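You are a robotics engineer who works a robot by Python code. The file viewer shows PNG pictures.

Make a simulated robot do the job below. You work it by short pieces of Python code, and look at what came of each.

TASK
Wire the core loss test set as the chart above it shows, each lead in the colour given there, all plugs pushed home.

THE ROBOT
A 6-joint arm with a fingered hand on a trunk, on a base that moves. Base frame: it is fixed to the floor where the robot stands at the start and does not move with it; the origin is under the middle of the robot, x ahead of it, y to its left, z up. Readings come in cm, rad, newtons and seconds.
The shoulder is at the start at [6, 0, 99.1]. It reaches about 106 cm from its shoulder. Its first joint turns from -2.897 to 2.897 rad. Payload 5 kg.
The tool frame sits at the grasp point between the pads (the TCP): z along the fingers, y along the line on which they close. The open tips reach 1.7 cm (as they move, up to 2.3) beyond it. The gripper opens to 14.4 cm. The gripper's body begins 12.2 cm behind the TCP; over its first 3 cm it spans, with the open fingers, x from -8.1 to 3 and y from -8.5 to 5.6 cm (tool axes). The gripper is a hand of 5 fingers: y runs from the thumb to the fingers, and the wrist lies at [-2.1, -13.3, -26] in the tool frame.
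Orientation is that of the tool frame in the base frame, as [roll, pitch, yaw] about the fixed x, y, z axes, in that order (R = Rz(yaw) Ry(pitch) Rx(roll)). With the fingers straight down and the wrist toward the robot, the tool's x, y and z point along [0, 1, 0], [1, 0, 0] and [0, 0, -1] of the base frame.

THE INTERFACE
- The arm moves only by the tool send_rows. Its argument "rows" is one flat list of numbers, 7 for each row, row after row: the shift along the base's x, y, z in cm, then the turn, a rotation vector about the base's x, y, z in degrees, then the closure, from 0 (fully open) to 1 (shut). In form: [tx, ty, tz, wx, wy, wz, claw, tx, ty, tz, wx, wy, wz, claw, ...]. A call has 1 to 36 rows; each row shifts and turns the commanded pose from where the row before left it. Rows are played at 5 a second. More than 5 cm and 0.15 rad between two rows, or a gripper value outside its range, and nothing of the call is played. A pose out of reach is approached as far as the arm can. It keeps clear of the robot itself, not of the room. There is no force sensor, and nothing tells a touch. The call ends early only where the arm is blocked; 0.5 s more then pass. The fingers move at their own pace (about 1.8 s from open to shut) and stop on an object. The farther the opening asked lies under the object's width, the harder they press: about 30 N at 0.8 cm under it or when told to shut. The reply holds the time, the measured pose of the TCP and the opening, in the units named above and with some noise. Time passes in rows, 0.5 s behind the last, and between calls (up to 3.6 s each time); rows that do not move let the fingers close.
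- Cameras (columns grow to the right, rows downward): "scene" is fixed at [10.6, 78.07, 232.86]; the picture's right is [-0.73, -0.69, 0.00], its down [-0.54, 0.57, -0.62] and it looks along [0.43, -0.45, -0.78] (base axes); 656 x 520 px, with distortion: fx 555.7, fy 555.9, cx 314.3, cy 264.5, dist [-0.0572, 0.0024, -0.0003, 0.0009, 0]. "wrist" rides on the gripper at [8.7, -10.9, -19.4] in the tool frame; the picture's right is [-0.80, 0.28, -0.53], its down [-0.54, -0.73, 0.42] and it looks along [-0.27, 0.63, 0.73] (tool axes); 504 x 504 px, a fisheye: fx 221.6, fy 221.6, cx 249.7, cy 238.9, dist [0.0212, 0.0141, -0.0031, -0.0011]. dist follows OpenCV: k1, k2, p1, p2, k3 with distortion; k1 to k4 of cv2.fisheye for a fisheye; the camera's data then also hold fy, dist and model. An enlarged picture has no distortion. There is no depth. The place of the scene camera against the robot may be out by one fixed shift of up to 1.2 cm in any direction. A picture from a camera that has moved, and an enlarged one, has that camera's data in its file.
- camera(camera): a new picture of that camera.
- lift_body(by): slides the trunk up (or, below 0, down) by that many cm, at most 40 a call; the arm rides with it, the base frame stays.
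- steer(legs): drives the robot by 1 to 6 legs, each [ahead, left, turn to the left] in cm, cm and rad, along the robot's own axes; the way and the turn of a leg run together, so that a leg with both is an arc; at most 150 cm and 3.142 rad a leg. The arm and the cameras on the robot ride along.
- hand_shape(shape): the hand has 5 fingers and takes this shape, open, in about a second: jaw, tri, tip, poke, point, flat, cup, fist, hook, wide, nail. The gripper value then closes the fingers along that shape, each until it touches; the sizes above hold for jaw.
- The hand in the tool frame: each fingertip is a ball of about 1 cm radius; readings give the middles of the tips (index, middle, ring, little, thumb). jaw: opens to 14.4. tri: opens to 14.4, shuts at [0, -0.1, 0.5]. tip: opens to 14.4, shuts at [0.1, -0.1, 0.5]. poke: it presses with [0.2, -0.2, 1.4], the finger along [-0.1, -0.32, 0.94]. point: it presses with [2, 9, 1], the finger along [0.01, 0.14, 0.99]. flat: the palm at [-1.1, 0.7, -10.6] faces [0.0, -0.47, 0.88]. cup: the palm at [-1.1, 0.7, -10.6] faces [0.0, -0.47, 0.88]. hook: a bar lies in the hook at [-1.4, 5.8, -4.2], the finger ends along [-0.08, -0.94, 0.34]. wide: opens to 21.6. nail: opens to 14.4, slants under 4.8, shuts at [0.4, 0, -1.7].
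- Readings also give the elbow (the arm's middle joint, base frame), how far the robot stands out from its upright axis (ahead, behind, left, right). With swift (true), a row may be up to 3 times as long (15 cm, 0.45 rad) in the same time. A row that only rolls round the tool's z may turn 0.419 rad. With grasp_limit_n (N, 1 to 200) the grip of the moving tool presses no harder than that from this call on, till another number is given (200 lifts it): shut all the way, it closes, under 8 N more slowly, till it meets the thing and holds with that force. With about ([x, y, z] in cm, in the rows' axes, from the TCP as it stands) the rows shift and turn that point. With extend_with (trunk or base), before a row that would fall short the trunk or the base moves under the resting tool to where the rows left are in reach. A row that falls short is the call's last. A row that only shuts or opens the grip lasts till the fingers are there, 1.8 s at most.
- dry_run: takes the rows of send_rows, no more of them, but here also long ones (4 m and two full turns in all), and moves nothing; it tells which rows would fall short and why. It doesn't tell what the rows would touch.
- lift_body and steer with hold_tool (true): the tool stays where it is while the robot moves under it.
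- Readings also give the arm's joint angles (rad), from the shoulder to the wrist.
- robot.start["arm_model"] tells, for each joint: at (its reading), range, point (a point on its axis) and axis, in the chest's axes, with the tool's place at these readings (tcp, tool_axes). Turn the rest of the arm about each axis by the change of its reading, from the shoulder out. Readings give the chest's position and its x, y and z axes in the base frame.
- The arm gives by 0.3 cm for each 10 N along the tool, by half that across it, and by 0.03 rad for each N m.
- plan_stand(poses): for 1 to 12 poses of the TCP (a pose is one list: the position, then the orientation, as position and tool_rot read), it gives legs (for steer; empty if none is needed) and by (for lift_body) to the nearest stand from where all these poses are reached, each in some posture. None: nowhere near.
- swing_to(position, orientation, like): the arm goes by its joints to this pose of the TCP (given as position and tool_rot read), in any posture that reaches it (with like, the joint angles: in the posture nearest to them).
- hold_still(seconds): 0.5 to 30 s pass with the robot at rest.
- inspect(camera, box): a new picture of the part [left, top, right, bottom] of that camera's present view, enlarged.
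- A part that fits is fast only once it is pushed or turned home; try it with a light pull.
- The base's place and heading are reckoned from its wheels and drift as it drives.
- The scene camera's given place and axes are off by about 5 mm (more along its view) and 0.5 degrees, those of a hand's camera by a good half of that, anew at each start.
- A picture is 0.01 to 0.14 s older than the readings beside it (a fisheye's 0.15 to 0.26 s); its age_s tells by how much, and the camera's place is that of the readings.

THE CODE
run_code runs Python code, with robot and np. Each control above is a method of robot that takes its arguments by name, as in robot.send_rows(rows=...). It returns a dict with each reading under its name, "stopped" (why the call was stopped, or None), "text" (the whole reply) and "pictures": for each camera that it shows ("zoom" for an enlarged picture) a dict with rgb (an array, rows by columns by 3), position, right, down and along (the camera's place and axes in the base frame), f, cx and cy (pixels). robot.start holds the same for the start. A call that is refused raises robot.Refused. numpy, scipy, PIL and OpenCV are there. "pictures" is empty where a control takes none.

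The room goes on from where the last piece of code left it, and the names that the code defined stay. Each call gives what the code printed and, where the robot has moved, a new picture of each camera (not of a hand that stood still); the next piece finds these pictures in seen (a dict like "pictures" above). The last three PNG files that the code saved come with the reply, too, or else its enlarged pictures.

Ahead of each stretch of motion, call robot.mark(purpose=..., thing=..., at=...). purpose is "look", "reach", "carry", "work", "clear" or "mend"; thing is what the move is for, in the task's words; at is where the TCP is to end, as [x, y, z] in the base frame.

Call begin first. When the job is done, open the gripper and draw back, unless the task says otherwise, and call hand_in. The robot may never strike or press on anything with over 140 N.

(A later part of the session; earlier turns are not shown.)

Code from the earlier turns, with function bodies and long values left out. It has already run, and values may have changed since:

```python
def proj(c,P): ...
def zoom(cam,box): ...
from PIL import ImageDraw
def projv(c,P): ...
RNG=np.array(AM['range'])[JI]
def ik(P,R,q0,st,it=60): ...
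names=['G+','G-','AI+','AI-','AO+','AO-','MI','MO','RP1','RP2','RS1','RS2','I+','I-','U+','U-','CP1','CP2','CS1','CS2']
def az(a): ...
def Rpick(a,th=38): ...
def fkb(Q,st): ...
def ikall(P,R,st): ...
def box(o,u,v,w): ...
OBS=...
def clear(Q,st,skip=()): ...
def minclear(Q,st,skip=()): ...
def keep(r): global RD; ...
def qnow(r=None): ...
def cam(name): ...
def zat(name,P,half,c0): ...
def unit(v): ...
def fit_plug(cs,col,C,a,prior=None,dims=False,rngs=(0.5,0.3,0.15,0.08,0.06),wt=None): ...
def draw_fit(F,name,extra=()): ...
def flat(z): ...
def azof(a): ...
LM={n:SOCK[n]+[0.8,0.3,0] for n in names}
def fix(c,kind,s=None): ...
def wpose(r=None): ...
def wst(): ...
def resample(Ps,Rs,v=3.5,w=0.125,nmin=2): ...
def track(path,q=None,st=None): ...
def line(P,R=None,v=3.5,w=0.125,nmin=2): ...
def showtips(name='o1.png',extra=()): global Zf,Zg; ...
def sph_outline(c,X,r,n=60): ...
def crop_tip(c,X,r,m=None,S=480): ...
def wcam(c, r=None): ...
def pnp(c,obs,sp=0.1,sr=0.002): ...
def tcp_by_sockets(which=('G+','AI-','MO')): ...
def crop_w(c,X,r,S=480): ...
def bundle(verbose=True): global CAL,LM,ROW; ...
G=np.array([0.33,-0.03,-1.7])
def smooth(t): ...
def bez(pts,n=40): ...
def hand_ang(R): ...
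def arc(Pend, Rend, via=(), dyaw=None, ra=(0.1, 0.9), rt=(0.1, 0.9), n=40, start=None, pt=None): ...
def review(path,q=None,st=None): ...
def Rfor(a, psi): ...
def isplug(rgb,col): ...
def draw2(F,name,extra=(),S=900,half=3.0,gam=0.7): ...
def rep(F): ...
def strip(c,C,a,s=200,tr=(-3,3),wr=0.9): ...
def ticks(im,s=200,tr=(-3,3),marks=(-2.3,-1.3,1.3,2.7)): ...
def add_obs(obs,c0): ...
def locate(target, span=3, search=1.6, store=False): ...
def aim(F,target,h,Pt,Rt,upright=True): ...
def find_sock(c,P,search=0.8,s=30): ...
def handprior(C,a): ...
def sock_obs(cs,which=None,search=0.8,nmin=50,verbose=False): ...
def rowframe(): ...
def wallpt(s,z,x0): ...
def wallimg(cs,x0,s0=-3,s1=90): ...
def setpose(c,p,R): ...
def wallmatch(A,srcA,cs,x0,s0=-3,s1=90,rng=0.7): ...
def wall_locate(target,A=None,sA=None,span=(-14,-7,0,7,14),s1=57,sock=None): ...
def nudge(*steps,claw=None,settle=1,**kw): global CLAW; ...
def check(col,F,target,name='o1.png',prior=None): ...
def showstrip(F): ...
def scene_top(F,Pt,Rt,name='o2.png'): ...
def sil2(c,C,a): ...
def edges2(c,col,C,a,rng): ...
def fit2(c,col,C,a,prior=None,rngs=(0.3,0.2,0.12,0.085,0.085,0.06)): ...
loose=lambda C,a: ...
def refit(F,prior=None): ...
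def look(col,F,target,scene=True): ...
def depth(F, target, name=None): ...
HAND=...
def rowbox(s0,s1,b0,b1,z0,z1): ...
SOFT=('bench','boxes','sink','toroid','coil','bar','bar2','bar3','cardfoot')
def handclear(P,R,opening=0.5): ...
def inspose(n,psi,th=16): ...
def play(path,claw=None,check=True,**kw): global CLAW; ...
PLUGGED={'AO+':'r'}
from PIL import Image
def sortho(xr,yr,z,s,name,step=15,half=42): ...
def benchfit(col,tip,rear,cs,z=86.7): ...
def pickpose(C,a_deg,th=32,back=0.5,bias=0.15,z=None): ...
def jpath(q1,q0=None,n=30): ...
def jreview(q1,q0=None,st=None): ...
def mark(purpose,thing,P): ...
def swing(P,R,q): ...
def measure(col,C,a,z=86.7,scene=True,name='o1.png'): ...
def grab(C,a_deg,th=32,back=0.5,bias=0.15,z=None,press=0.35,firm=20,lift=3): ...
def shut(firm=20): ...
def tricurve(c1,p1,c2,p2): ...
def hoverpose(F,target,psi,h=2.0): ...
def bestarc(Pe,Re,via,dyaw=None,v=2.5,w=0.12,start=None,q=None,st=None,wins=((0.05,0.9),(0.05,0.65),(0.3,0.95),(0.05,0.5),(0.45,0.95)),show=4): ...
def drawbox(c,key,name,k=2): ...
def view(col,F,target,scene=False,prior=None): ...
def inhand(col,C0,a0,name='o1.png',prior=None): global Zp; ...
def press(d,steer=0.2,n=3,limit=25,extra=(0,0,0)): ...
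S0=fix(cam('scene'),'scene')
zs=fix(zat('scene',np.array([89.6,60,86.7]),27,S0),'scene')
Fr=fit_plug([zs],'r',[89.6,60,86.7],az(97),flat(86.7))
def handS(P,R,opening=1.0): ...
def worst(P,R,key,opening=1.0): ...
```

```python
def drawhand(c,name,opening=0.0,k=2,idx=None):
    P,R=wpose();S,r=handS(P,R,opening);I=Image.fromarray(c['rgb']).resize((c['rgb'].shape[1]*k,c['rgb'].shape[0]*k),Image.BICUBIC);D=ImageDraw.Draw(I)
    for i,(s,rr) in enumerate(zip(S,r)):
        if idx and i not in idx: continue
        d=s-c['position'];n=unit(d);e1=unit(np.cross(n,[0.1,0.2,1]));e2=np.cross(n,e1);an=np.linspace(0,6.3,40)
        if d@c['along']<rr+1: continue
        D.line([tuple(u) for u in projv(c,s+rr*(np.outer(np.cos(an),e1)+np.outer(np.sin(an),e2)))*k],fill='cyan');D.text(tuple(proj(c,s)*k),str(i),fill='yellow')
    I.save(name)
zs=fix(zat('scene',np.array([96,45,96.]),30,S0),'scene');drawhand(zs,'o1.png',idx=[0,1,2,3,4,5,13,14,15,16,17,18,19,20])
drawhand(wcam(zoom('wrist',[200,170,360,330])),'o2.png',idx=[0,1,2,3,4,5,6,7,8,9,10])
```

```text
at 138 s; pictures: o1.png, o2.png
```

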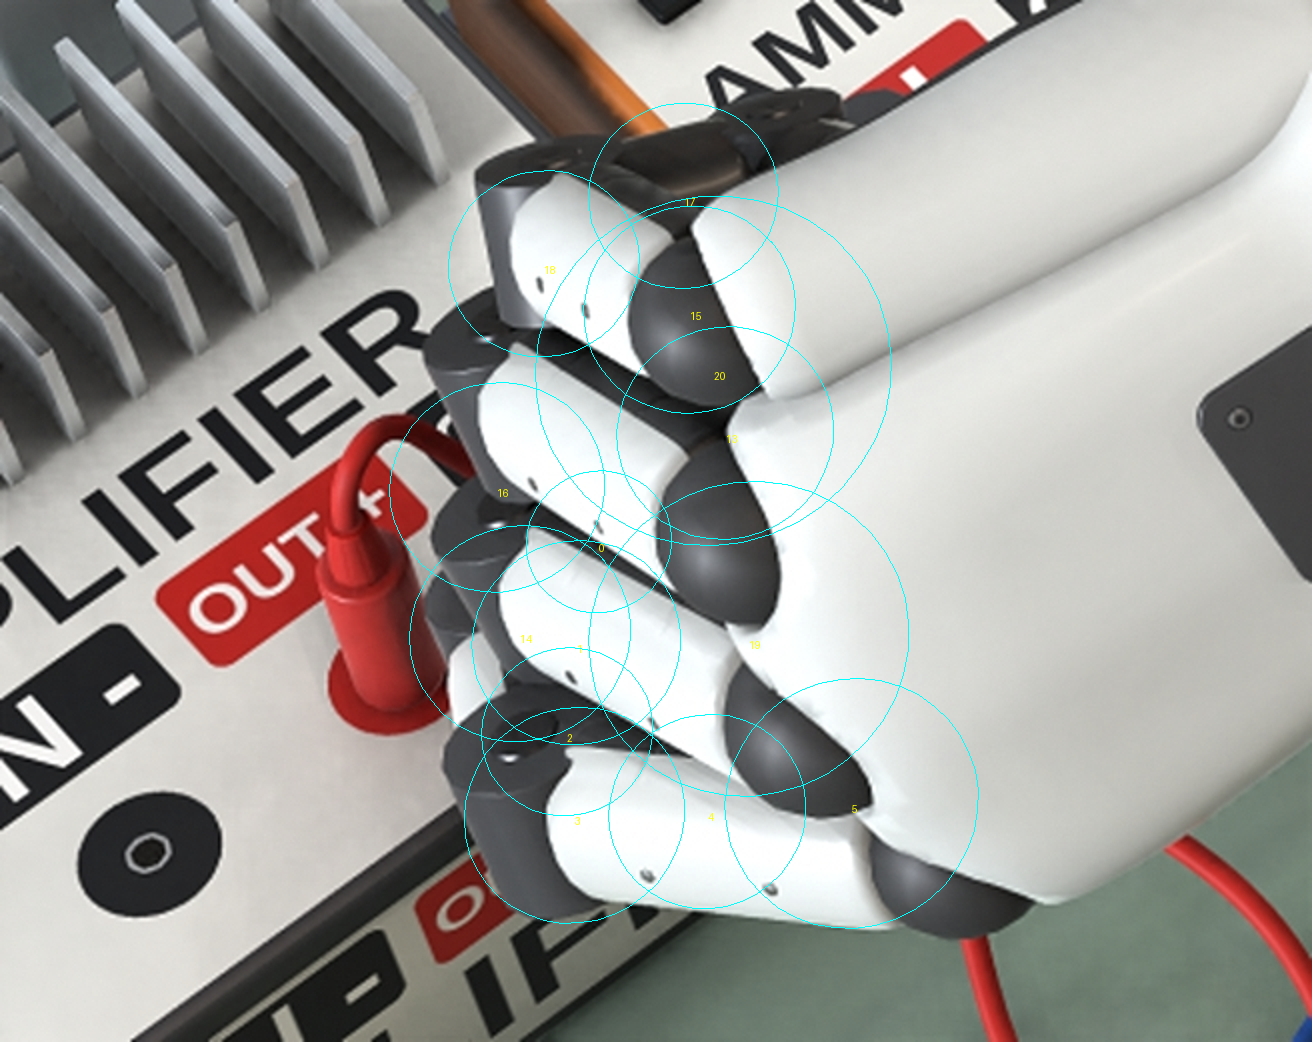

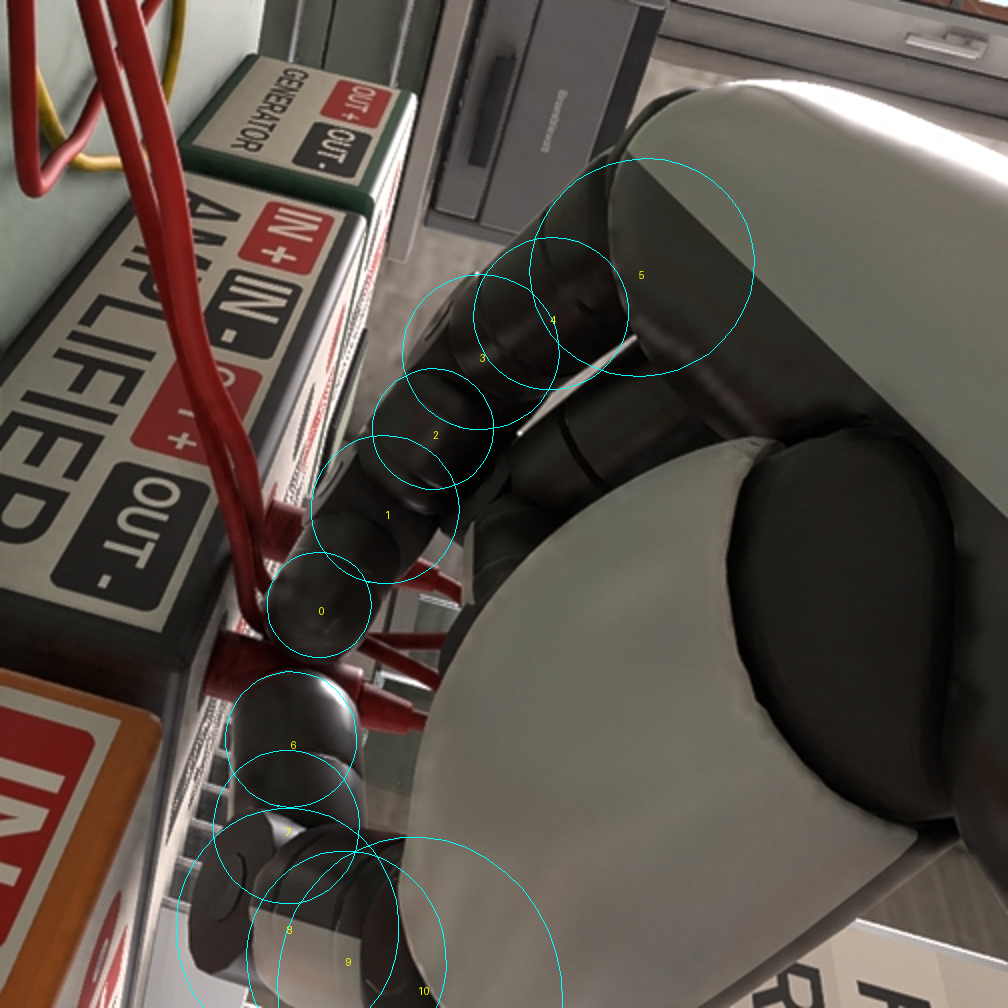

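```python
P,R=wpose();psi=hand_ang(R)[0]
Pr=P+3.5*az(psi)+[0,0,3.0];Pr2=P+7*az(psi)+[0,0,9]
Pg,Rg=pickpose(Fr['C'],97,32,0.2,0.3);Ppre=Pg+[-1.2,0,6]
for Pa in (Pr,Pr2):
    q0,ok=ik(Pa,R,qnow(),wst())
    for q1 in ikall(Ppre,Rg,wst()): print(q1);jreview(q1,q0)
q0,ok=ik(Pr,R,qnow(),wst())
path=bestarc(Ppre,Rg,[Pr+4*az(psi)+[0,0,8],Ppre+[-5,0,8]],start=(Pr,R),q=q0,v=3.5,w=0.135)
```

```text
[ 0.04  0.57  1.94 -1.36 -0.63  1.89]
swing dq [-0.35 -0.16  0.19 -2.51 -1.98 -0.34] off 16.3 sink 8.1 {'card': 4.5, 'boxes': -1.4, 'bench': -1.4, 'bar': -1.4, 'sink': 4.0}
[ 0.04  0.57  1.94  1.46  0.63 -1.57]
swing dq [-0.35 -0.16  0.19  0.31 -0.73 -3.8 ] off 8.3 sink 0.0 {'card': 4.5, 'boxes': 1.9, 'bench': 6.2, 'bar': 5.5, 'sink': 7.9}
[ 0.04  0.57  1.94 -1.36 -0.63  1.89]
swing dq [-0.38  0.02  0.07 -2.44 -2.01 -0.39] off 17.8 sink 4.3 {'card': 4.4, 'boxes': -0.5, 'bench': -0.7, 'bar': -1.4, 'sink': 4.7}
[ 0.04  0.57  1.94  1.46  0.63 -1.57]
swing dq [-0.38  0.02  0.07  0.38 -0.76 -3.85] off 8.2 sink 0.0 {'card': 6.5, 'boxes': 3.6, 'bench': 6.2, 'bar': 7.0}
no path
at 138 s; pictures: none, as the robot has not moved
```

```python
Fn=dict(C=np.array([0.35,-0.02,-0.65]),a=unit([0.885,-0.03,0.465]));Fn['tip']=Fn['C']+2.746*Fn['a']
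Pl=Pg+[0,0,3];q0,ok=ik(Pl,Rg,[0.04,0.57,1.94,1.46,0.63,-1.57],wst())
Pe,Re=hoverpose(Fn,'MI',173,2.5);g0=Pl+Rg@G;ge=Pe+Re@G
for via in ([g0+[-4,-3,9],ge+[-6,4,8]],[g0+[-10,-3,9],ge+[-12,4,8]]):
    path=bestarc(Pe,Re,via,start=(Pl,Rg),q=q0,v=2.6,w=0.125)
Ps,Rs=arc(Pe,Re,via,None,(0.05,0.6),(0.3,0.95),start=(Pl,Rg));path=resample(Ps,Rs,2.6,0.125);Q,ok=track(path,q0);print(ok,Q[::2])
for up in ([-2,-3,6],[-3,-6,10]):
    q0_,ok=ik(Pl+up,Rg,q0,wst());q1,ok=ik(Pe+[-2,0,3],Re,[0.35,0.73,1.84,1.65,1.05,2.18],wst());p=jreview(q1,q0_)
print(p[::4])
```

```text
-3.66 (0.05, 0.65) (0.05, 0.5) 28 5.9 3.7 0.69 0.03 0.27
ok True 28 / 28 qend [ 0.37  0.66  1.85 -0.99 -1.08 -0.3 ] min|q5| 0.03 maxstep [0.1  0.06 0.08 0.64 0.12 0.69] lim 0.27 {'card': 5.9, 'boxes': 1.7, 'bench': 3.8, 'bar': 7.3, 'sink': 7.4}
-1.03 (0.05, 0.65) (0.05, 0.5) 29 5.9 5.0 0.27 0.01 0.13
ok True 29 / 29 qend [ 0.37  0.66  1.85 -0.99 -1.08 -0.3 ] min|q5| 0.01 maxstep [0.11 0.07 0.08 0.27 0.13 0.15] lim 0.13 {'card': 5.9, 'boxes': 1.8, 'bench': 3.6, 'bar': 6.9, 'sink': 7.4}
False [[ 0.04  0.64  1.9   1.52  0.63 -1.64]
 [ 0.09  0.56  1.96  1.36  0.7  -1.6 ]
 [ 0.15  0.58  1.85  1.    0.93 -1.58]
 [ 0.19  0.64  1.69  0.73  1.17 -1.64]
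 [ 0.19  0.71  1.53  0.51  1.39 -1.74]
 [ 0.18  0.74  1.42  0.35  1.51 -1.89]
 [ 0.18  0.71  1.39  0.27  1.53 -2.05]
 [ 0.18  0.65  1.46  0.29  1.45 -2.23]
 [ 0.21  0.55  1.58  0.4   1.29 -2.41]
 [ 0.24  0.46  1.74  0.62  1.09 -2.64]
 [ 0.28  0.41  1.87  0.9   0.95 -2.97]]
swing dq [ 0.28  0.06 -0.04  0.21  0.41  3.78] off 8.2 sink 0.0 {'boxes': 5.1}
swing dq [ 0.22  0.15 -0.06  0.38  0.35  3.68] off 8.2 sink 0.0 {'card': 7.4, 'boxes': 6.8}
[[ 86.39  54.69  98.85]
 [ 88.44  55.42 101.46]
 [ 91.44  54.32 103.98]
 [ 94.58  51.43 105.61]
 [ 97.06  47.4  105.86]
 [ 98.38  43.22 104.73]
 [ 98.47  39.88 102.71]
 [ 97.68  37.98 100.65]]
at 138 s; pictures: none, as the robot has not moved
```

```python
P,R=wpose();res=[]
for d,h in ((4,4),(6,8),(8,12),(10,16)):
  for dth in (0,15,30):
    Ra=Rpick(psi,hand_ang(R)[1]+dth);Pa=P+d*az(psi)+[0,0,h];q0,ok=ik(Pa,Ra,qnow(),wst())
    for e in ((-1.5,0,6),(-3,-1,10),(-5,-2,14)):
        q1,ok=ik(Pg+e,Rg,[0.04,0.57,1.94,-1.36,-0.63,1.89],wst());Q=jpath(q1,q0);p=fkb(Q,wst())[0];c=clear(Q,wst())
        res.append((min(v.min() for v in c.values()),d,h,dth,e,min(p[0,2],p[-1,2])-p[:,2].min(),{k:round(float(v.min()),1) for k,v in c.items() if v.min()<5}))
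for r_ in sorted(res,key=lambda x:-x[0])[:12]: print(r_)
```

```text
(np.float64(9.097672594527587), 10, 16, 30, (-5, -2, 14), np.float64(0.0), {})
(np.float64(8.062613904586142), 10, 16, 15, (-5, -2, 14), np.float64(0.10056884682428802), {})
(np.float64(6.930410301730225), 10, 16, 30, (-3, -1, 10), np.float64(0.0), {})
(np.float64(6.775754481512967), 10, 16, 15, (-3, -1, 10), np.float64(0.0), {})
(np.float64(6.768658135915979), 8, 12, 30, (-5, -2, 14), np.float64(0.41444297060948543), {})
(np.float64(6.4506326044868825), 10, 16, 0, (-5, -2, 14), np.float64(4.021222268002688), {})
(np.float64(5.976745591915033), 8, 12, 15, (-5, -2, 14), np.float64(2.9639845358116617), {})
(np.float64(5.687151247915208), 8, 12, 30, (-3, -1, 10), np.float64(0.0), {})
(np.float64(4.883728945599163), 8, 12, 15, (-3, -1, 10), np.float64(0.31779001486884795), {'boxes': 4.9, 'bar': 4.9})
(np.float64(4.851427630109549), 6, 8, 30, (-5, -2, 14), np.float64(3.445087549927294), {'boxes': 4.9})
(np.float64(4.606971554912466), 10, 16, 0, (-3, -1, 10), np.float64(1.525768911960654), {'bar': 4.6})
(np.float64(3.59202928937983), 8, 12, 0, (-5, -2, 14), np.float64(6.8121701431051775), {'bench': 4.6, 'bar': 3.6})
at 138 s; pictures: none, as the robot has not moved
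```

```python
def setplugged(n,col):
    global SOFT
    PLUGGED[n]=col;OBS['p'+n]=box(LM[n]+[-0.6,-0.6,0],[1.2,0,0],[0,1.2,0],[0,0,6.0])
    if 'p'+n not in SOFT: SOFT=SOFT+('p'+n,)
setplugged('AO+','r');setplugged('AO-','r')
def release(d=8,h=12,dth=30,claw=0.84,first=3.0,rise=0.6,dpsi=0,side=0):
    nudge([0,0,0],claw=claw,settle=0)
    P,R=wpose();psi,th=hand_ang(R);g=P+R@G;Ra=Rpick(psi+dpsi,th+dth);Pa=P+d*az(psi)+[0,0,h]+side*R[:,1]*[1,1,0]
    Ps,Rs=arc(Pa,Ra,[g+first*az(psi)+[0,0,first*rise],g+(first+2)*az(psi)+[0,0,first*rise+3]],None,(0.3,1.0),(0.3,1.0))
    return resample(Ps,Rs,2.2,0.12)
P,R=wpose();mark('clear','red lead plug in AMPLIFIER OUT-',P+8*az(psi)+[0,0,12])
path=release();review(path);play(path,0.845)
mark('reach','other plug of the first red lead',Pg)
swing(Pg+[-3,-1,10],Rg,[0.04,0.57,1.94,-1.36,-0.63,1.89])
Fr=measure('r',Fr['C'],Fr['a'])
```

```text
t 139.2 stop None pos [99.53, 44.28, 93.41] rot [3.066, 1.093, -2.977] w 2.43 tips [0.35, 2.2, -1.56] [0.36, -2.28, -1.78] q [0.35 0.85 1.62 1.18 1.33 2.25] st [ 21.05  45.38 116.01   0.01]
ok False 6 / 10 qend [0.34 0.59 1.64 0.75 1.29 2.89] min|q5| 1.26 maxstep [0.01 0.07 0.06 0.15 0.05 0.21] lim 0.11 {'card': 4.6, 'boxes': 1.1, 'bench': 6.6, 'bar': 6.2, 'sink': 6.0, 'pAO+': 1.5, 'pAO-': -0.0}
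Traceback (most recent call last):
  File "code112", line 12, in <module>
    path=release();review(path);play(path,0.845)
                                ~~~~^^^^^^^^^^^^
  File "code79", line 6, in play
    Q,ok=track(path);assert ok,'my IK fails at row %d'%len(Q)
                            ^^
AssertionError: my IK fails at row 6
at 139 s; pictures: scene, wrist
```

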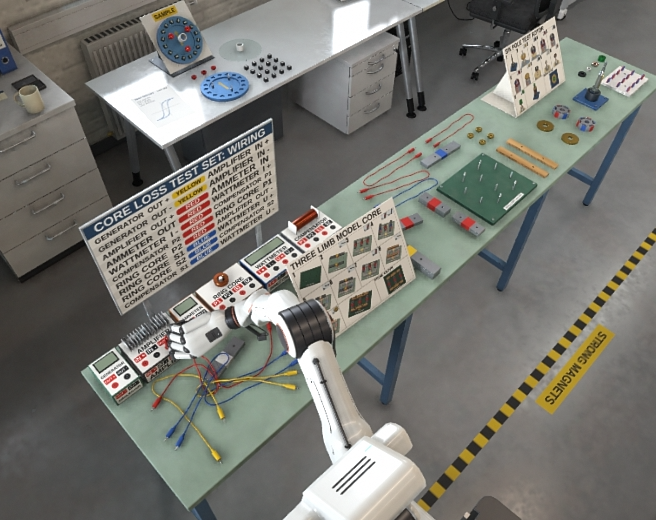

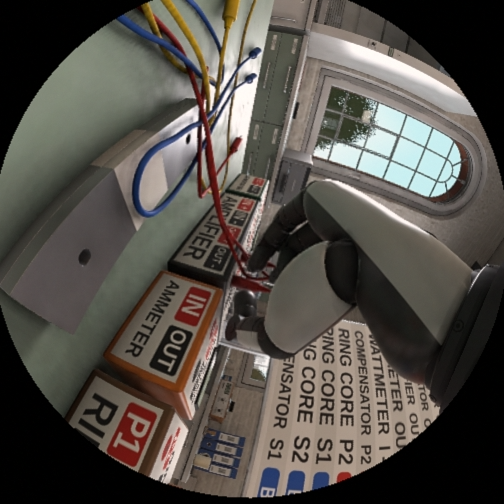

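```python
def retreat(d=8,h=12,dth=0,dpsi=0,first=3.0,rise=0.6,side=0):
    P,R=wpose();psi,th=hand_ang(R);g=P+R@G;Ra=Rpick(psi+dpsi,th+dth);Pa=P+d*az(psi)+[0,0,h]+side*R[:,1]*[1,1,0]
    Ps,Rs=arc(Pa,Ra,[g+first*az(psi)+[0,0,first*rise],g+(first+2)*az(psi)+[0,0,first*rise+3]],None,(0.3,1.0),(0.3,1.0))
    return resample(Ps,Rs,2.5,0.12)
def plan_out(Pg,Rg,qg,ends=((-1.5,0,6),(-3,-1,10),(-5,-2,14)),dhs=((6,8),(8,12),(10,16)),dths=(0,12,24),dpsis=(0,-20,-40),sides=(0,),show=6):
    res=[];st=wst()
    for d,h in dhs:
      for dth in dths:
        for dpsi in dpsis:
          for side in sides:
            path=retreat(d,h,dth,dpsi,side=side);Q0,ok=track(path)
            if not ok or min((Q0-RNG[:,0]).min(),(RNG[:,1]-Q0).min())<0.08: continue
            c0=minclear(Q0,st,SOFT)[1]
            for e in ends:
                q1,ok=ik(Pg+e,Rg,qg,st)
                if not ok: continue
                Q=jpath(q1,Q0[-1]);p=fkb(Q,st)[0];c=clear(Q,st);m=min(min(v.min() for v in c.values()),c0+1);sink=min(p[0,2],p[-1,2])-p[:,2].min()
                res.append((round(min(m,5)-0.08*len(path)-0.1*e[2]-max(0,sink-3),2),round(m,1),d,h,dth,dpsi,side,e,round(sink,1),{k:round(float(v.min()),1) for k,v in c.items() if v.min()<5},path,q1))
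    res.sort(key=lambda x:-x[0])
    for r_ in res[:show]: print(*r_[:-2])
    return res[0][-2],Pg+res[0][7],res[0][-1]
path,Ppre,q1=plan_out(Pg,Rg,[0.04,0.57,1.94,-1.36,-0.63,1.89],sides=(0,5))
```

```text
3.04 5.1 10 16 12 -40 5 (-3, -1, 10) 0.0 {}
2.88 5.6 8 12 12 -20 0 (-5, -2, 14) 0.9 {}
2.88 5.7 8 12 12 -20 5 (-5, -2, 14) 0.3 {}
2.8 5.6 6 8 12 -40 0 (-5, -2, 14) 1.7 {}
2.8 5.7 6 8 12 -40 5 (-5, -2, 14) 1.4 {}
2.8 5.5 8 12 0 -40 0 (-5, -2, 14) 1.6 {}
at 139 s; pictures: none, as the robot has not moved
```

```python
review(path);mark('clear','red lead plug in AMPLIFIER OUT-',path[-1][0]);play(path,0.845)
mark('reach','other plug of the first red lead',Pg)
swing(Ppre,Rg,q1)
Fr=measure('r',Fr['C'],Fr['a'])
```

```text
ok True 12 / 12 qend [0.06 0.04 2.24 1.91 0.39 2.85] min|q5| 0.39 maxstep [0.06 0.1  0.11 0.14 0.15 0.09] lim 0.15 {'card': 4.7, 'boxes': 1.2, 'bench': 6.6, 'bar': 6.3, 'sink': 6.1, 'pAO+': 1.6, 'pAO-': 0.0}
t 142.2 stop None pos [88.82, 47.03, 109.39] rot [-3.126, 0.888, 2.684] w 2.34 tips [0.48, 2.2, -1.53] [0.36, -2.28, -1.78] q [0.05 0.04 2.23 1.92 0.38 2.85] st [ 20.93  45.39 116.16   0.01]
  err [ 0.17  0.18 -0.02] [-10.   2.  -3.] rows 12
swing dq [ 0.01  0.42 -0.24 -3.38 -1.02 -0.85] off 9.5 sink 0.0 {'boxes': 7.5, 'pAO+': 5.1, 'pAO-': 6.2}
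t 148.5 stop None pos [86.43, 59.73, 95.79] rot [-3.135, -0.556, 1.686] w 2.34 tips [0.48, 2.2, -1.53] [0.36, -2.28, -1.78] q [ 0.07  0.46  2.   -1.48 -0.64  2.02] st [ 20.98  45.4  116.16   0.01]
r C [89.74 60.32 86.7 ] a [-0.33  0.94  0.  ] az 109.3 [19, 63] [1.09, 0.43]
at 148 s; pictures: scene, wrist, o1.png
```

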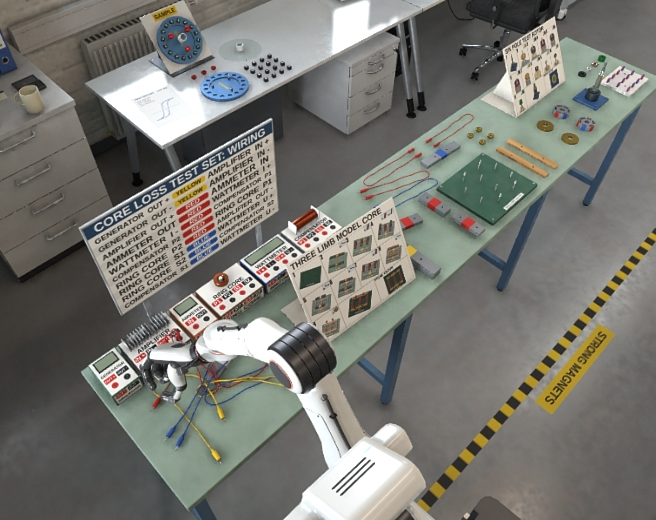

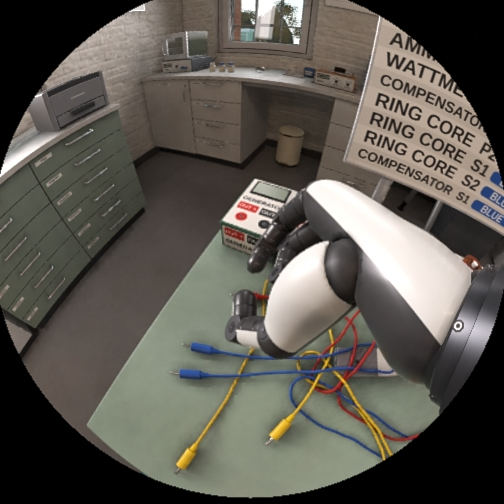

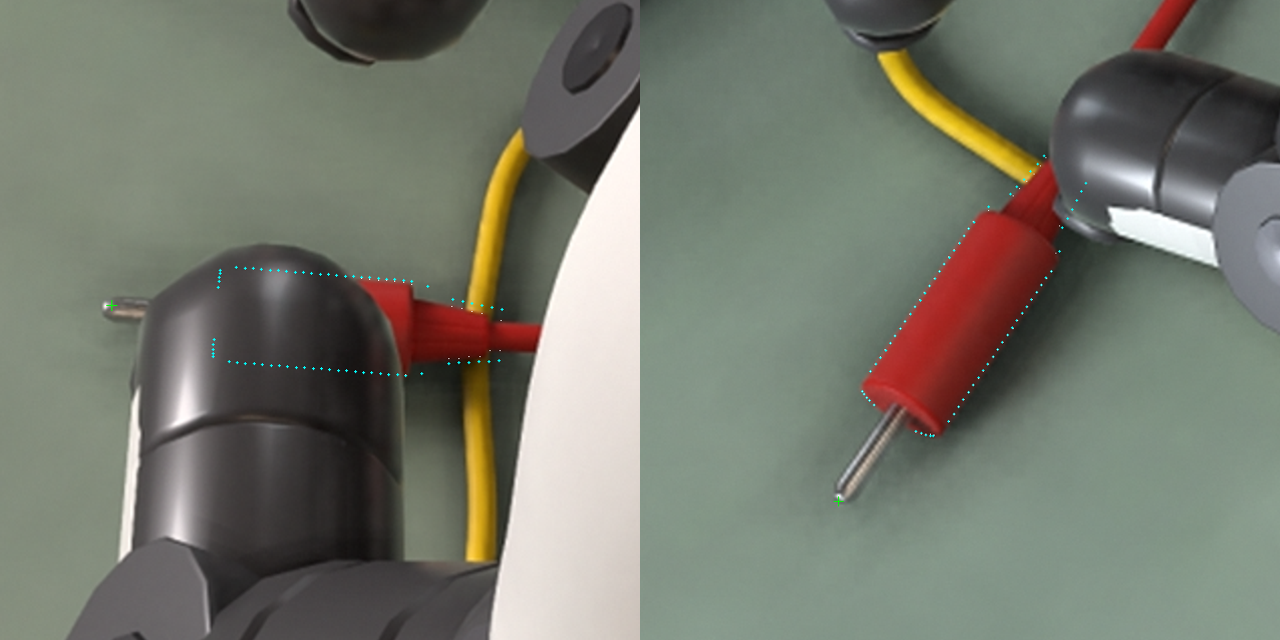

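```python
Cp=Fr['C']+[-0.03,0.08,0]
grab(Cp,97,32,0.25,0.25)
showtips('o1.png',extra=[Cp+2.75*az(109.3)])
S0=fix(cam('scene'),'scene');zs=fix(zat('scene',Cp+[1,0,1],27,S0),'scene');Image.fromarray(zs['rgb']).save('o2.png')
```

```text
t 150.7 stop None pos [89.37, 60.92, 85.59] rot [3.12, -0.556, 1.707] w 2.2 tips [0.38, 2.06, -1.66] [0.36, -2.28, -1.78] q [ 0.04  0.73  1.87 -1.17 -0.65  1.68] st [ 20.94  45.4  116.16   0.01]
  err [-0.05  0.19  0.09] [ -0. -18.   3.] rows 9
at 151 s; pictures: scene, wrist, o1.png, o2.png
```

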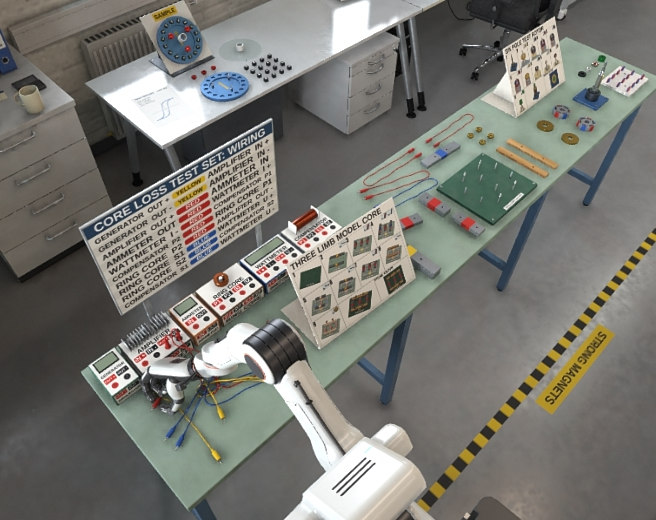

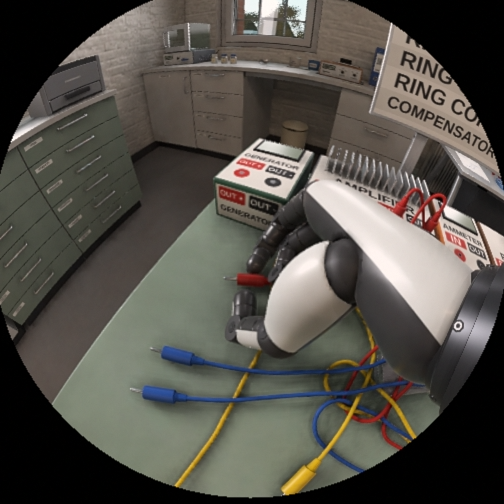

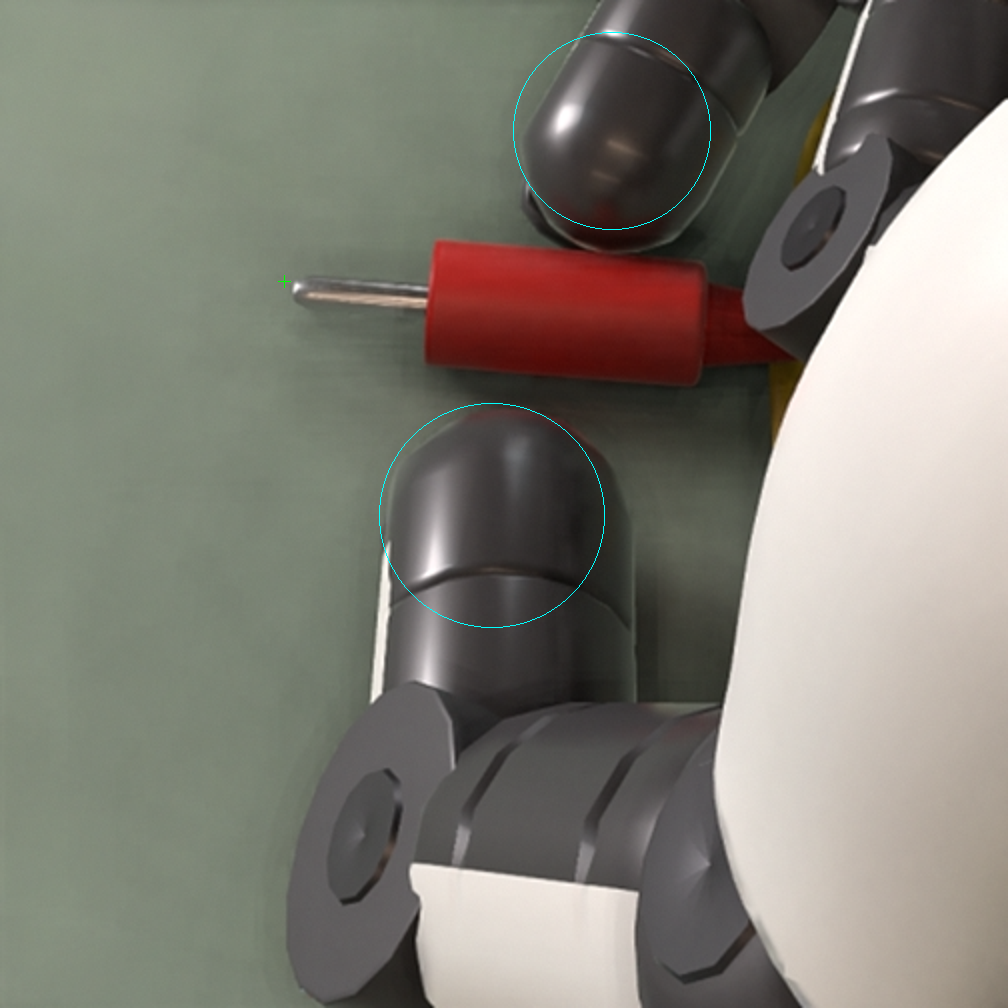

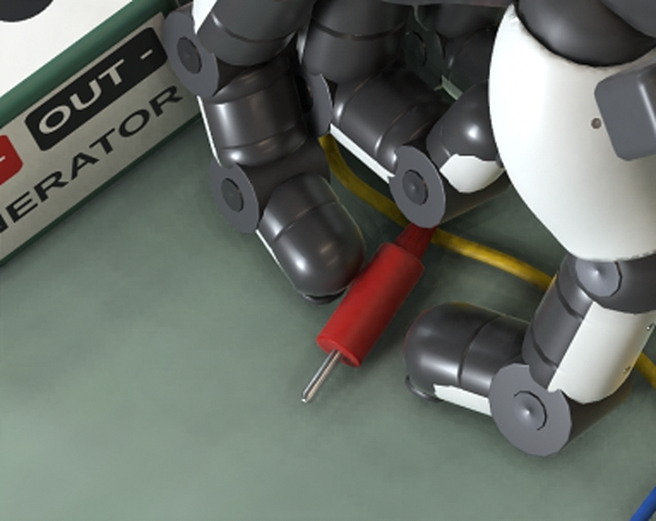

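```python
shut(15)
nudge([0,0,.8],[-.1,0,.8],[-.2,0,.8],[-.3,0,.8],claw=1.0,settle=1)
F=inhand('r',Fn['C'],Fn['a'])
```

```text
t 152.2 stop None pos [89.5, 60.79, 85.74] rot [3.133, -0.559, 1.697] w 0.48 tips [0.53, 1.07, -1.61] [0.39, -1.57, -1.8] q [ 0.04  0.73  1.87 -1.2  -0.65  1.71] st [ 21.02  45.49 115.88   0.01]
t 153.0 stop None pos [89.49, 60.78, 85.76] rot [3.133, -0.559, 1.697] w 0.38 tips [0.53, 1.07, -1.61] [0.35, -1.63, -1.75] q [ 0.04  0.73  1.87 -1.2  -0.65  1.71] st [ 21.01  45.48 115.88   0.01]
t 154.2 stop None pos [88.86, 60.75, 88.66] rot [3.131, -0.559, 1.699] w 0.37 tips [0.53, 1.07, -1.61] [0.28, -1.62, -1.76] q [ 0.04  0.65  1.91 -1.26 -0.64  1.78] st [ 21.01  45.49 115.88   0.01]
C [ 0.12 -0.09 -0.81] a [ 0.85 -0.1   0.52] theta 31.2 tip [ 2.46 -0.35  0.61] rms 0.24 {'side': 19, 'rel': 12, 'pin': 9, 'tip': 1, 'front': 18, 'frontp': 11, 'rear': 2, 'rearin': 10} [ 5.39 -7.58  0.44  0.17]
at 154 s; pictures: scene, wrist, o1.png
```

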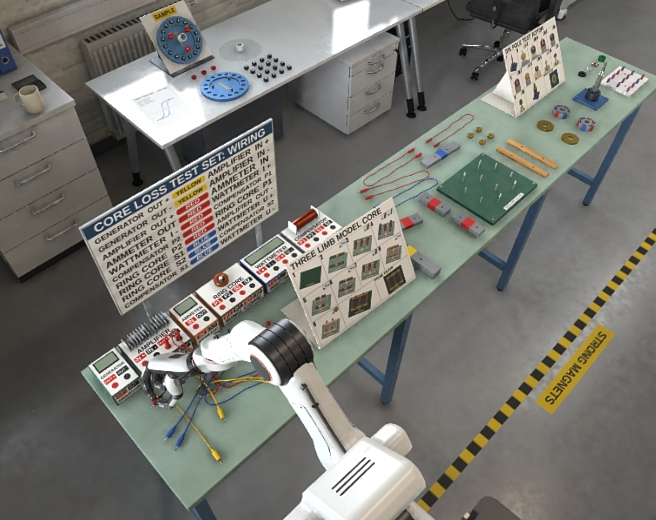

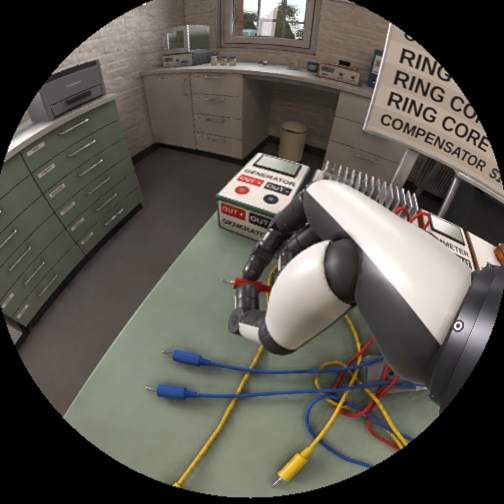

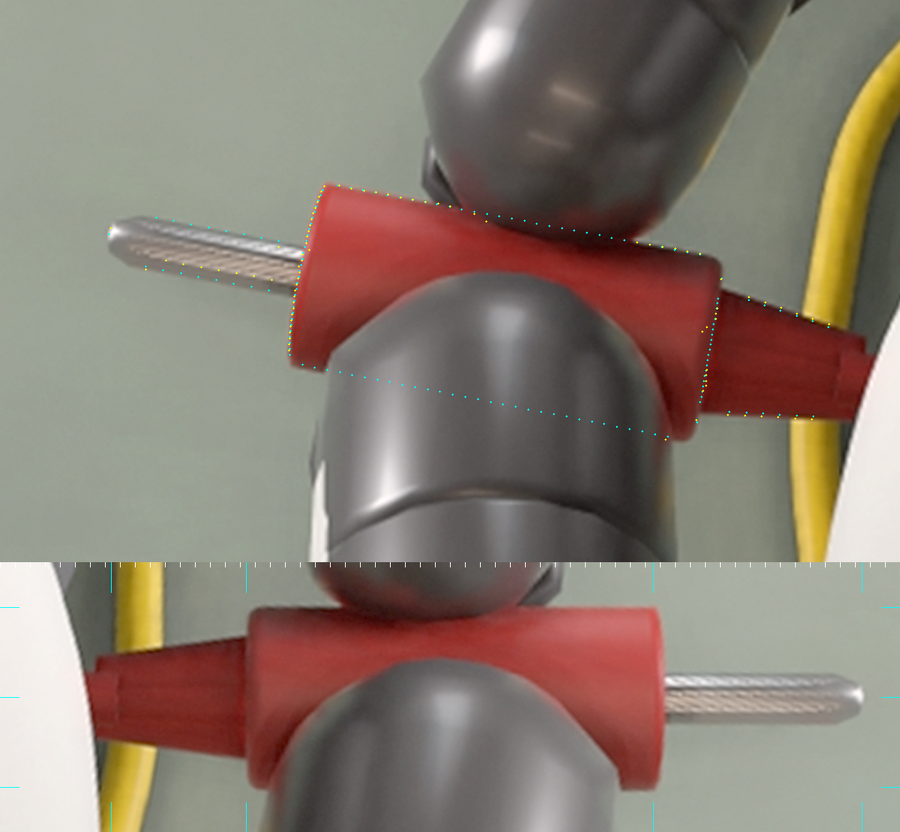

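```python
def handprior(C,a):
    t0,t4=RD['fingertips'][0],RD['fingertips'][4];return [(C[1]-(0.5*(t0[1]+t4[1])+0.08))/0.09,(a[1]+0.03)/0.2]
F=refit(F,handprior);rep(F)
P,R=wpose();g0=P+R@G
for psi in (172,177):
    Pe,Re=hoverpose(F,'MI',psi,-1.39);o,pl=handclear(Pe,Re);print(psi,{k:round(float(v),1) for k,v in o.items() if v<4})
    q,ok=ik(Pe,Re,[0.35,0.73,1.84,-0.93,-1.05,-0.4],wst());print(q,minclear(q[None],wst(),SOFT))
Pe,Re=hoverpose(F,'MI',173,2.5);ge=Pe+Re@G
path=bestarc(Pe,Re,[g0+[-4,-3,9],ge+[-9,3,7]],v=2.6,w=0.125)
```

```text
C [ 0.16 -0.14 -0.88] a [ 0.86 -0.11  0.51] theta 30.7 tip [ 2.5  -0.43  0.51] rms 0.19 {'side': 20, 'rel': 12, 'pin': 11, 'tip': 1, 'front': 18, 'frontp': 11, 'rear': 2, 'rearin': 18} [ 5.12 -0.79  1.26 -0.2 ]
172 {'boxes': 0.4, 'pAO+': 3.2, 'pAO-': 0.5}
[ 0.38  0.76  1.8  -0.96 -1.13 -0.24] ('card', 3.7)
177 {'boxes': 0.4, 'pAO+': 3.7, 'pAO-': 0.9}
[ 0.4   0.8   1.73 -1.06 -1.2  -0.17] ('card', 1.8)
3.86 (0.05, 0.65) (0.05, 0.9) 24 4.6 1.9 0.23 0.64 0.58
3.86 (0.05, 0.9) (0.3, 0.95) 24 4.6 1.9 0.23 0.64 0.63
3.73 (0.05, 0.9) (0.05, 0.9) 23 4.6 1.9 0.28 0.43 0.49
3.58 (0.3, 0.95) (0.3, 0.95) 25 4.6 1.9 0.27 0.5 0.56
ok True 24 / 24 qend [ 0.39  0.69  1.8  -1.03 -1.12 -0.16] min|q5| 0.64 maxstep [0.03 0.07 0.06 0.19 0.08 0.23] lim 0.58 {'card': 4.6, 'boxes': 2.0, 'bench': 3.6, 'bar': 6.9, 'sink': 7.2, 'pAO+': 3.7, 'pAO-': 1.3}
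at 154 s; pictures: none, as the robot has not moved
```

```python
Pe,Re=hoverpose(F,'MI',171,2.3);ge=Pe+Re@G
path=bestarc(Pe,Re,[g0+[-4,-3,9],ge+[-8,2,8]],v=2.6,w=0.125,show=1)
mark('carry','red lead plug to AMMETER IN',Pe-[0,0,3.7])
play(path+[path[-1]],1.0)
F,Pt,Rt=view('r',F,'MI',scene=True)
```

```text
4.34 (0.05, 0.9) (0.3, 0.95) 24 5.3 1.8 0.24 0.64 0.63
ok True 24 / 24 qend [ 0.37  0.68  1.83 -0.99 -1.1  -0.2 ] min|q5| 0.64 maxstep [0.05 0.07 0.1  0.15 0.15 0.24] lim 0.63 {'card': 5.3, 'boxes': 2.0, 'bench': 3.5, 'bar': 6.9, 'sink': 7.1, 'pAO+': 3.5, 'pAO-': 1.0}
t 159.5 stop None pos [99.39, 37.8, 96.97] rot [2.944, 1.023, 2.812] w 0.2 tips [0.47, 0.95, -1.42] [0.3, -1.48, -1.68] q [ 0.37  0.67  1.84 -0.99 -1.09 -0.2 ] st [ 21.    45.43 116.01   0.01]
  err [-0.15 -0.05  0.25] [-4.  5. -3.] rows 25
C [ 0.2  -0.15 -0.87] a [ 0.89 -0.07  0.45] theta 26.9 tip [ 2.64 -0.34  0.37] rms 0.15 {'side': 9, 'rel': 7, 'pin': 16, 'tip': 1, 'front': 16, 'frontp': 11, 'rear': 0, 'rearin': 19} [ 1.21  5.88  1.8  -0.17]
pnp ['MI', 'MO', 'RP1', 'RP2', 'G-', 'AI+', 'AI-', 'RS1', 'G+'] e 0.41 shift [-0.06 -0.27 -0.1 ]
tip-socket [-0.39 -0.19  2.41] tilt 4.5
  along view -0.43 across -0.05 axis [-0.06  0.05 -1.  ]
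at 160 s; pictures: scene, wrist, o1.png, o2.png
```

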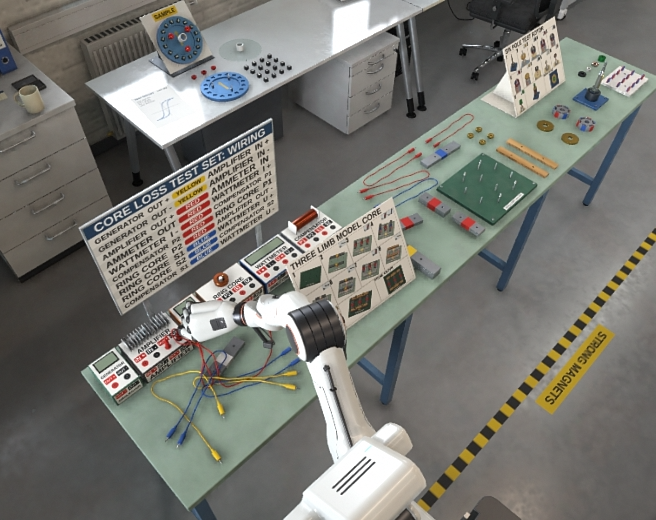

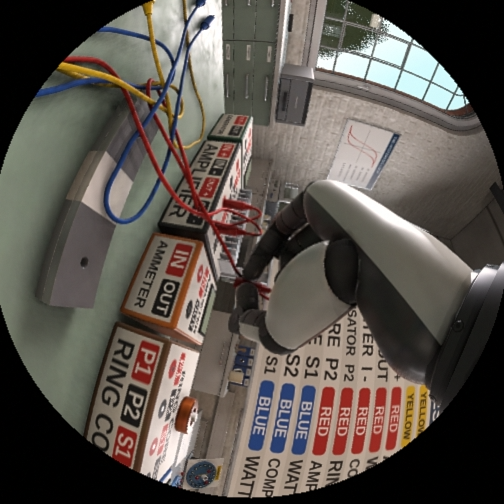

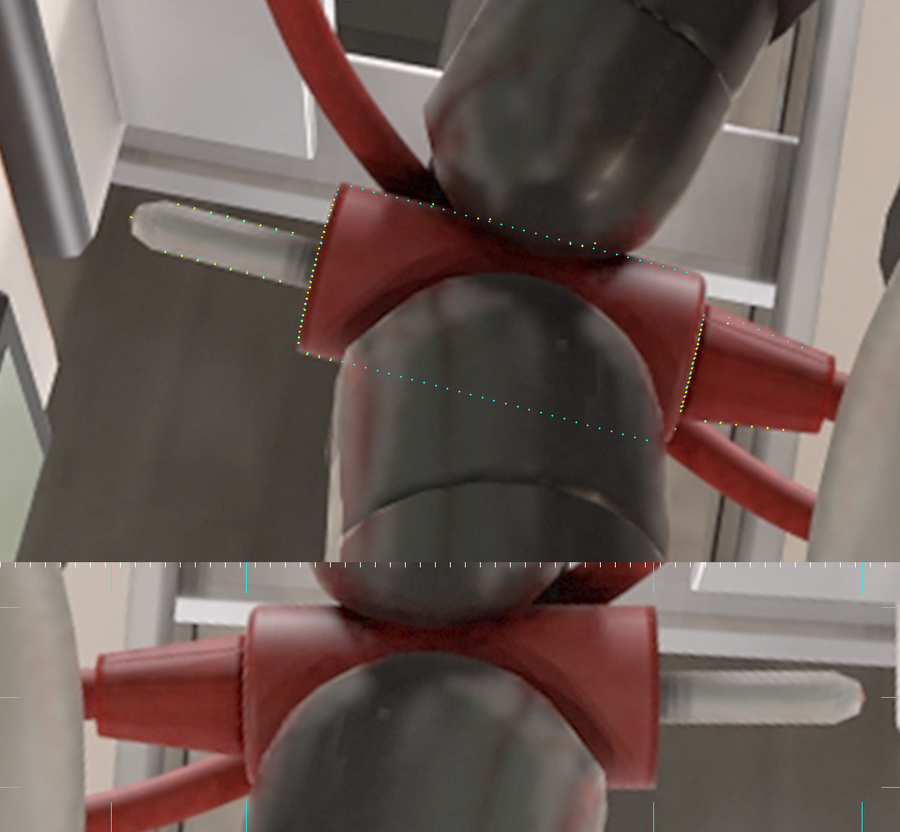

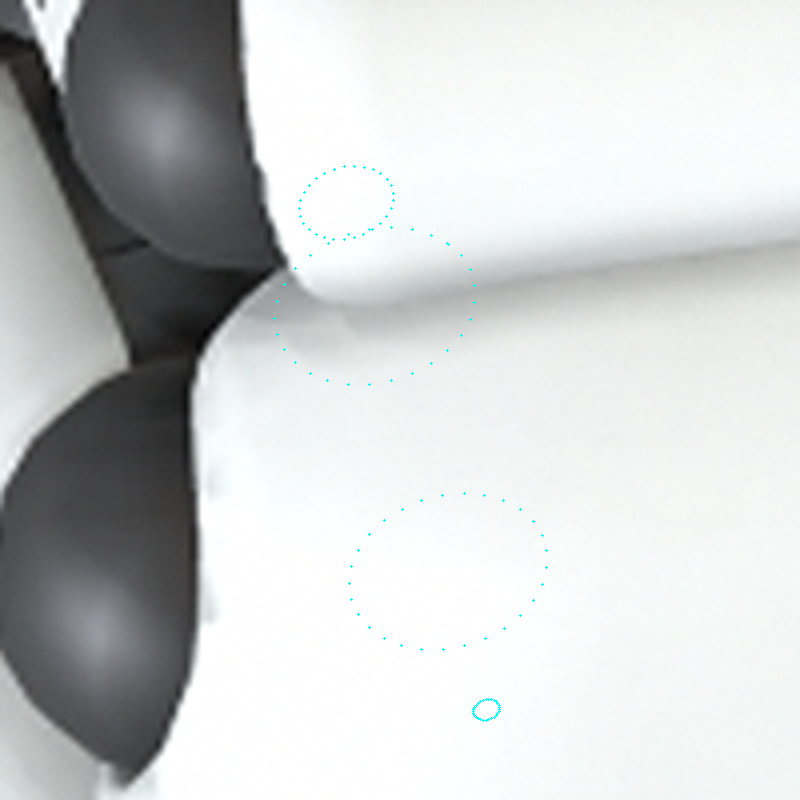

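```python
def approach(col,F,target,Pt,Rt,h=0.35,scene=False):
    Pn,Rn=aim(F,target,h,Pt,Rt);path=line(Pn,Rn,v=0.9,w=0.03,nmin=3);play(path+[path[-1]]*2,1.0)
    return view(col,F,target,scene)
F,Pt,Rt=approach('r',F,'MI',Pt,Rt)
```

```text
tip-socket [-0.39 -0.19  2.41] tilt 4.5
t 160.8 stop None pos [99.73, 38.04, 94.94] rot [2.989, 1.097, 2.852] w 0.17 tips [0.47, 0.95, -1.42] [0.3, -1.48, -1.68] q [ 0.36  0.72  1.85 -0.87 -1.12 -0.36] st [ 21.01  45.43 116.01   0.01]
  err [ 0.11 -0.06 -0.03] [ 2. -0.  1.] rows 6
C [ 0.2  -0.16 -0.87] a [ 0.89 -0.08  0.44] theta 26.4 tip [ 2.65 -0.37  0.35] rms 0.22 {'side': 11, 'rel': 6, 'pin': 16, 'tip': 1, 'front': 18, 'frontp': 11, 'rear': 0, 'rearin': 18} [ 1.4   5.49  1.61 -0.14]
pnp ['MI', 'MO', 'AO-', 'RP1', 'RP2', 'AI+', 'AI-', 'RS1', 'G+', 'G-'] e 0.90 shift [-0.1  -0.19 -0.01]
tip-socket [ 0.05 -0.01  0.41] tilt 0.6
  along view 0.04 across -0.03 axis [-0.01 -0.01 -1.  ]
at 161 s; pictures: scene, wrist, o1.png
```

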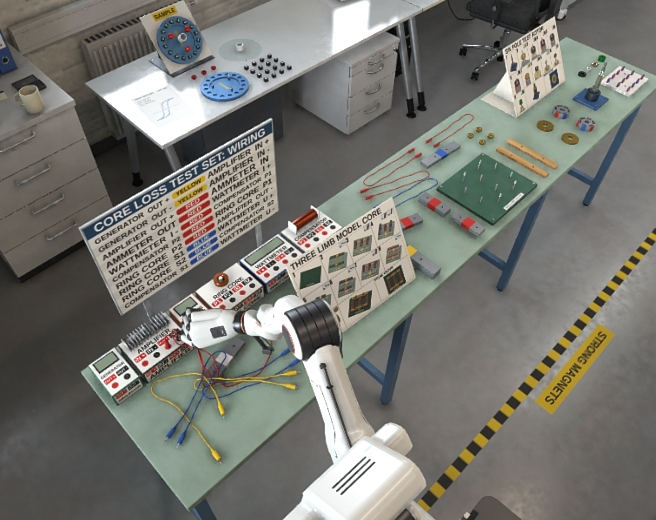

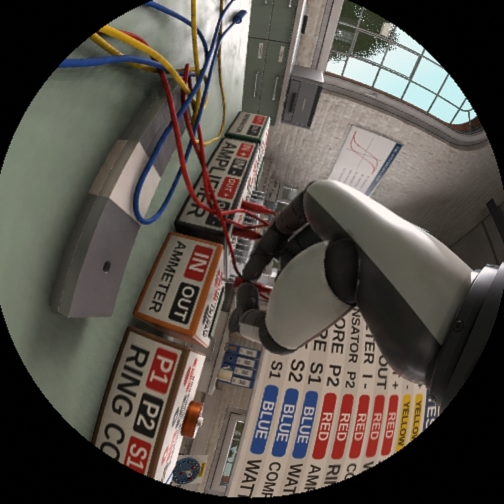

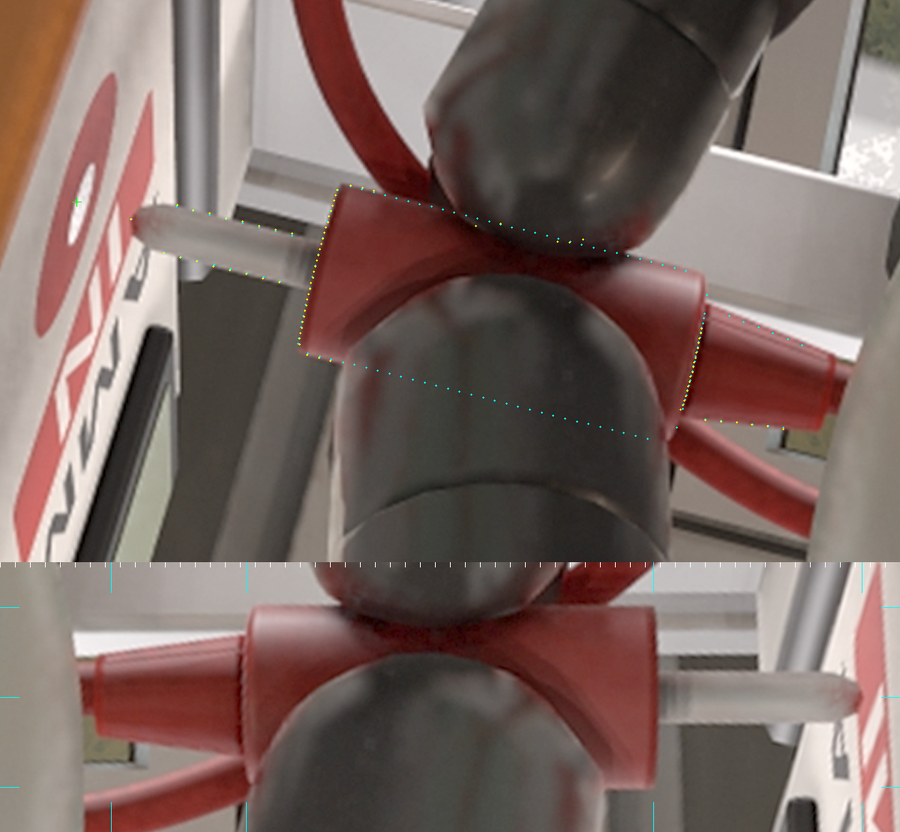

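```python
def enter(col,F,target,Pt,Rt,deep=0.9):
    e=Pt+Rt@F['tip']-LM[target];mark('work','plug into '+LABEL[target],wpose()[0]-[0,0,e[2]+1.39]);d=e[2]+deep
    nudge([-e[0],-e[1],-0.2*d],[0,0,-0.27*d],[0,0,-0.27*d],[0,0,-0.26*d],claw=1.0,settle=1)
    return view(col,F,target)
LABEL=dict(zip(names,['GENERATOR OUT+','GENERATOR OUT-','AMPLIFIER IN+','AMPLIFIER IN-','AMPLIFIER OUT+','AMPLIFIER OUT-','AMMETER IN','AMMETER OUT','RING CORE P1','RING CORE P2','RING CORE S1','RING CORE S2','WATTMETER I+','WATTMETER I-','WATTMETER U+','WATTMETER U-','COMPENSATOR P1','COMPENSATOR P2','COMPENSATOR S1','COMPENSATOR S2']))
F,Pt,Rt=enter('r',F,'MI',Pt,Rt,0.8)
```

```text
t 162.3 stop None pos [99.46, 38.14, 93.76] rot [2.989, 1.099, 2.851] w 0.14 tips [0.47, 0.95, -1.42] [0.26, -1.61, -1.73] q [ 0.36  0.74  1.85 -0.86 -1.13 -0.38] st [ 20.99  45.42 116.01   0.01]
C [ 0.1  -0.16 -0.92] a [ 0.88 -0.08  0.46] theta 27.5 tip [ 2.53 -0.37  0.35] rms 0.18 {'side': 8, 'rel': 6, 'pin': 10, 'tip': 0, 'front': 17, 'frontp': 11, 'rear': 0, 'rearin': 17} [ 0.48  1.48  1.05 -0.31]
pnp ['MI', 'MO', 'AO-', 'RP1', 'RP2', 'AI+', 'AI-', 'RS1', 'G-'] e 1.83 shift [ 0.02 -0.28  0.06]
tip-socket [-0.04 -0.01 -0.59] tilt 0.8
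  along view -0.05 across 0.00 axis [ 0.01 -0.01 -1.  ]
at 162 s; pictures: scene, wrist, o1.png
```

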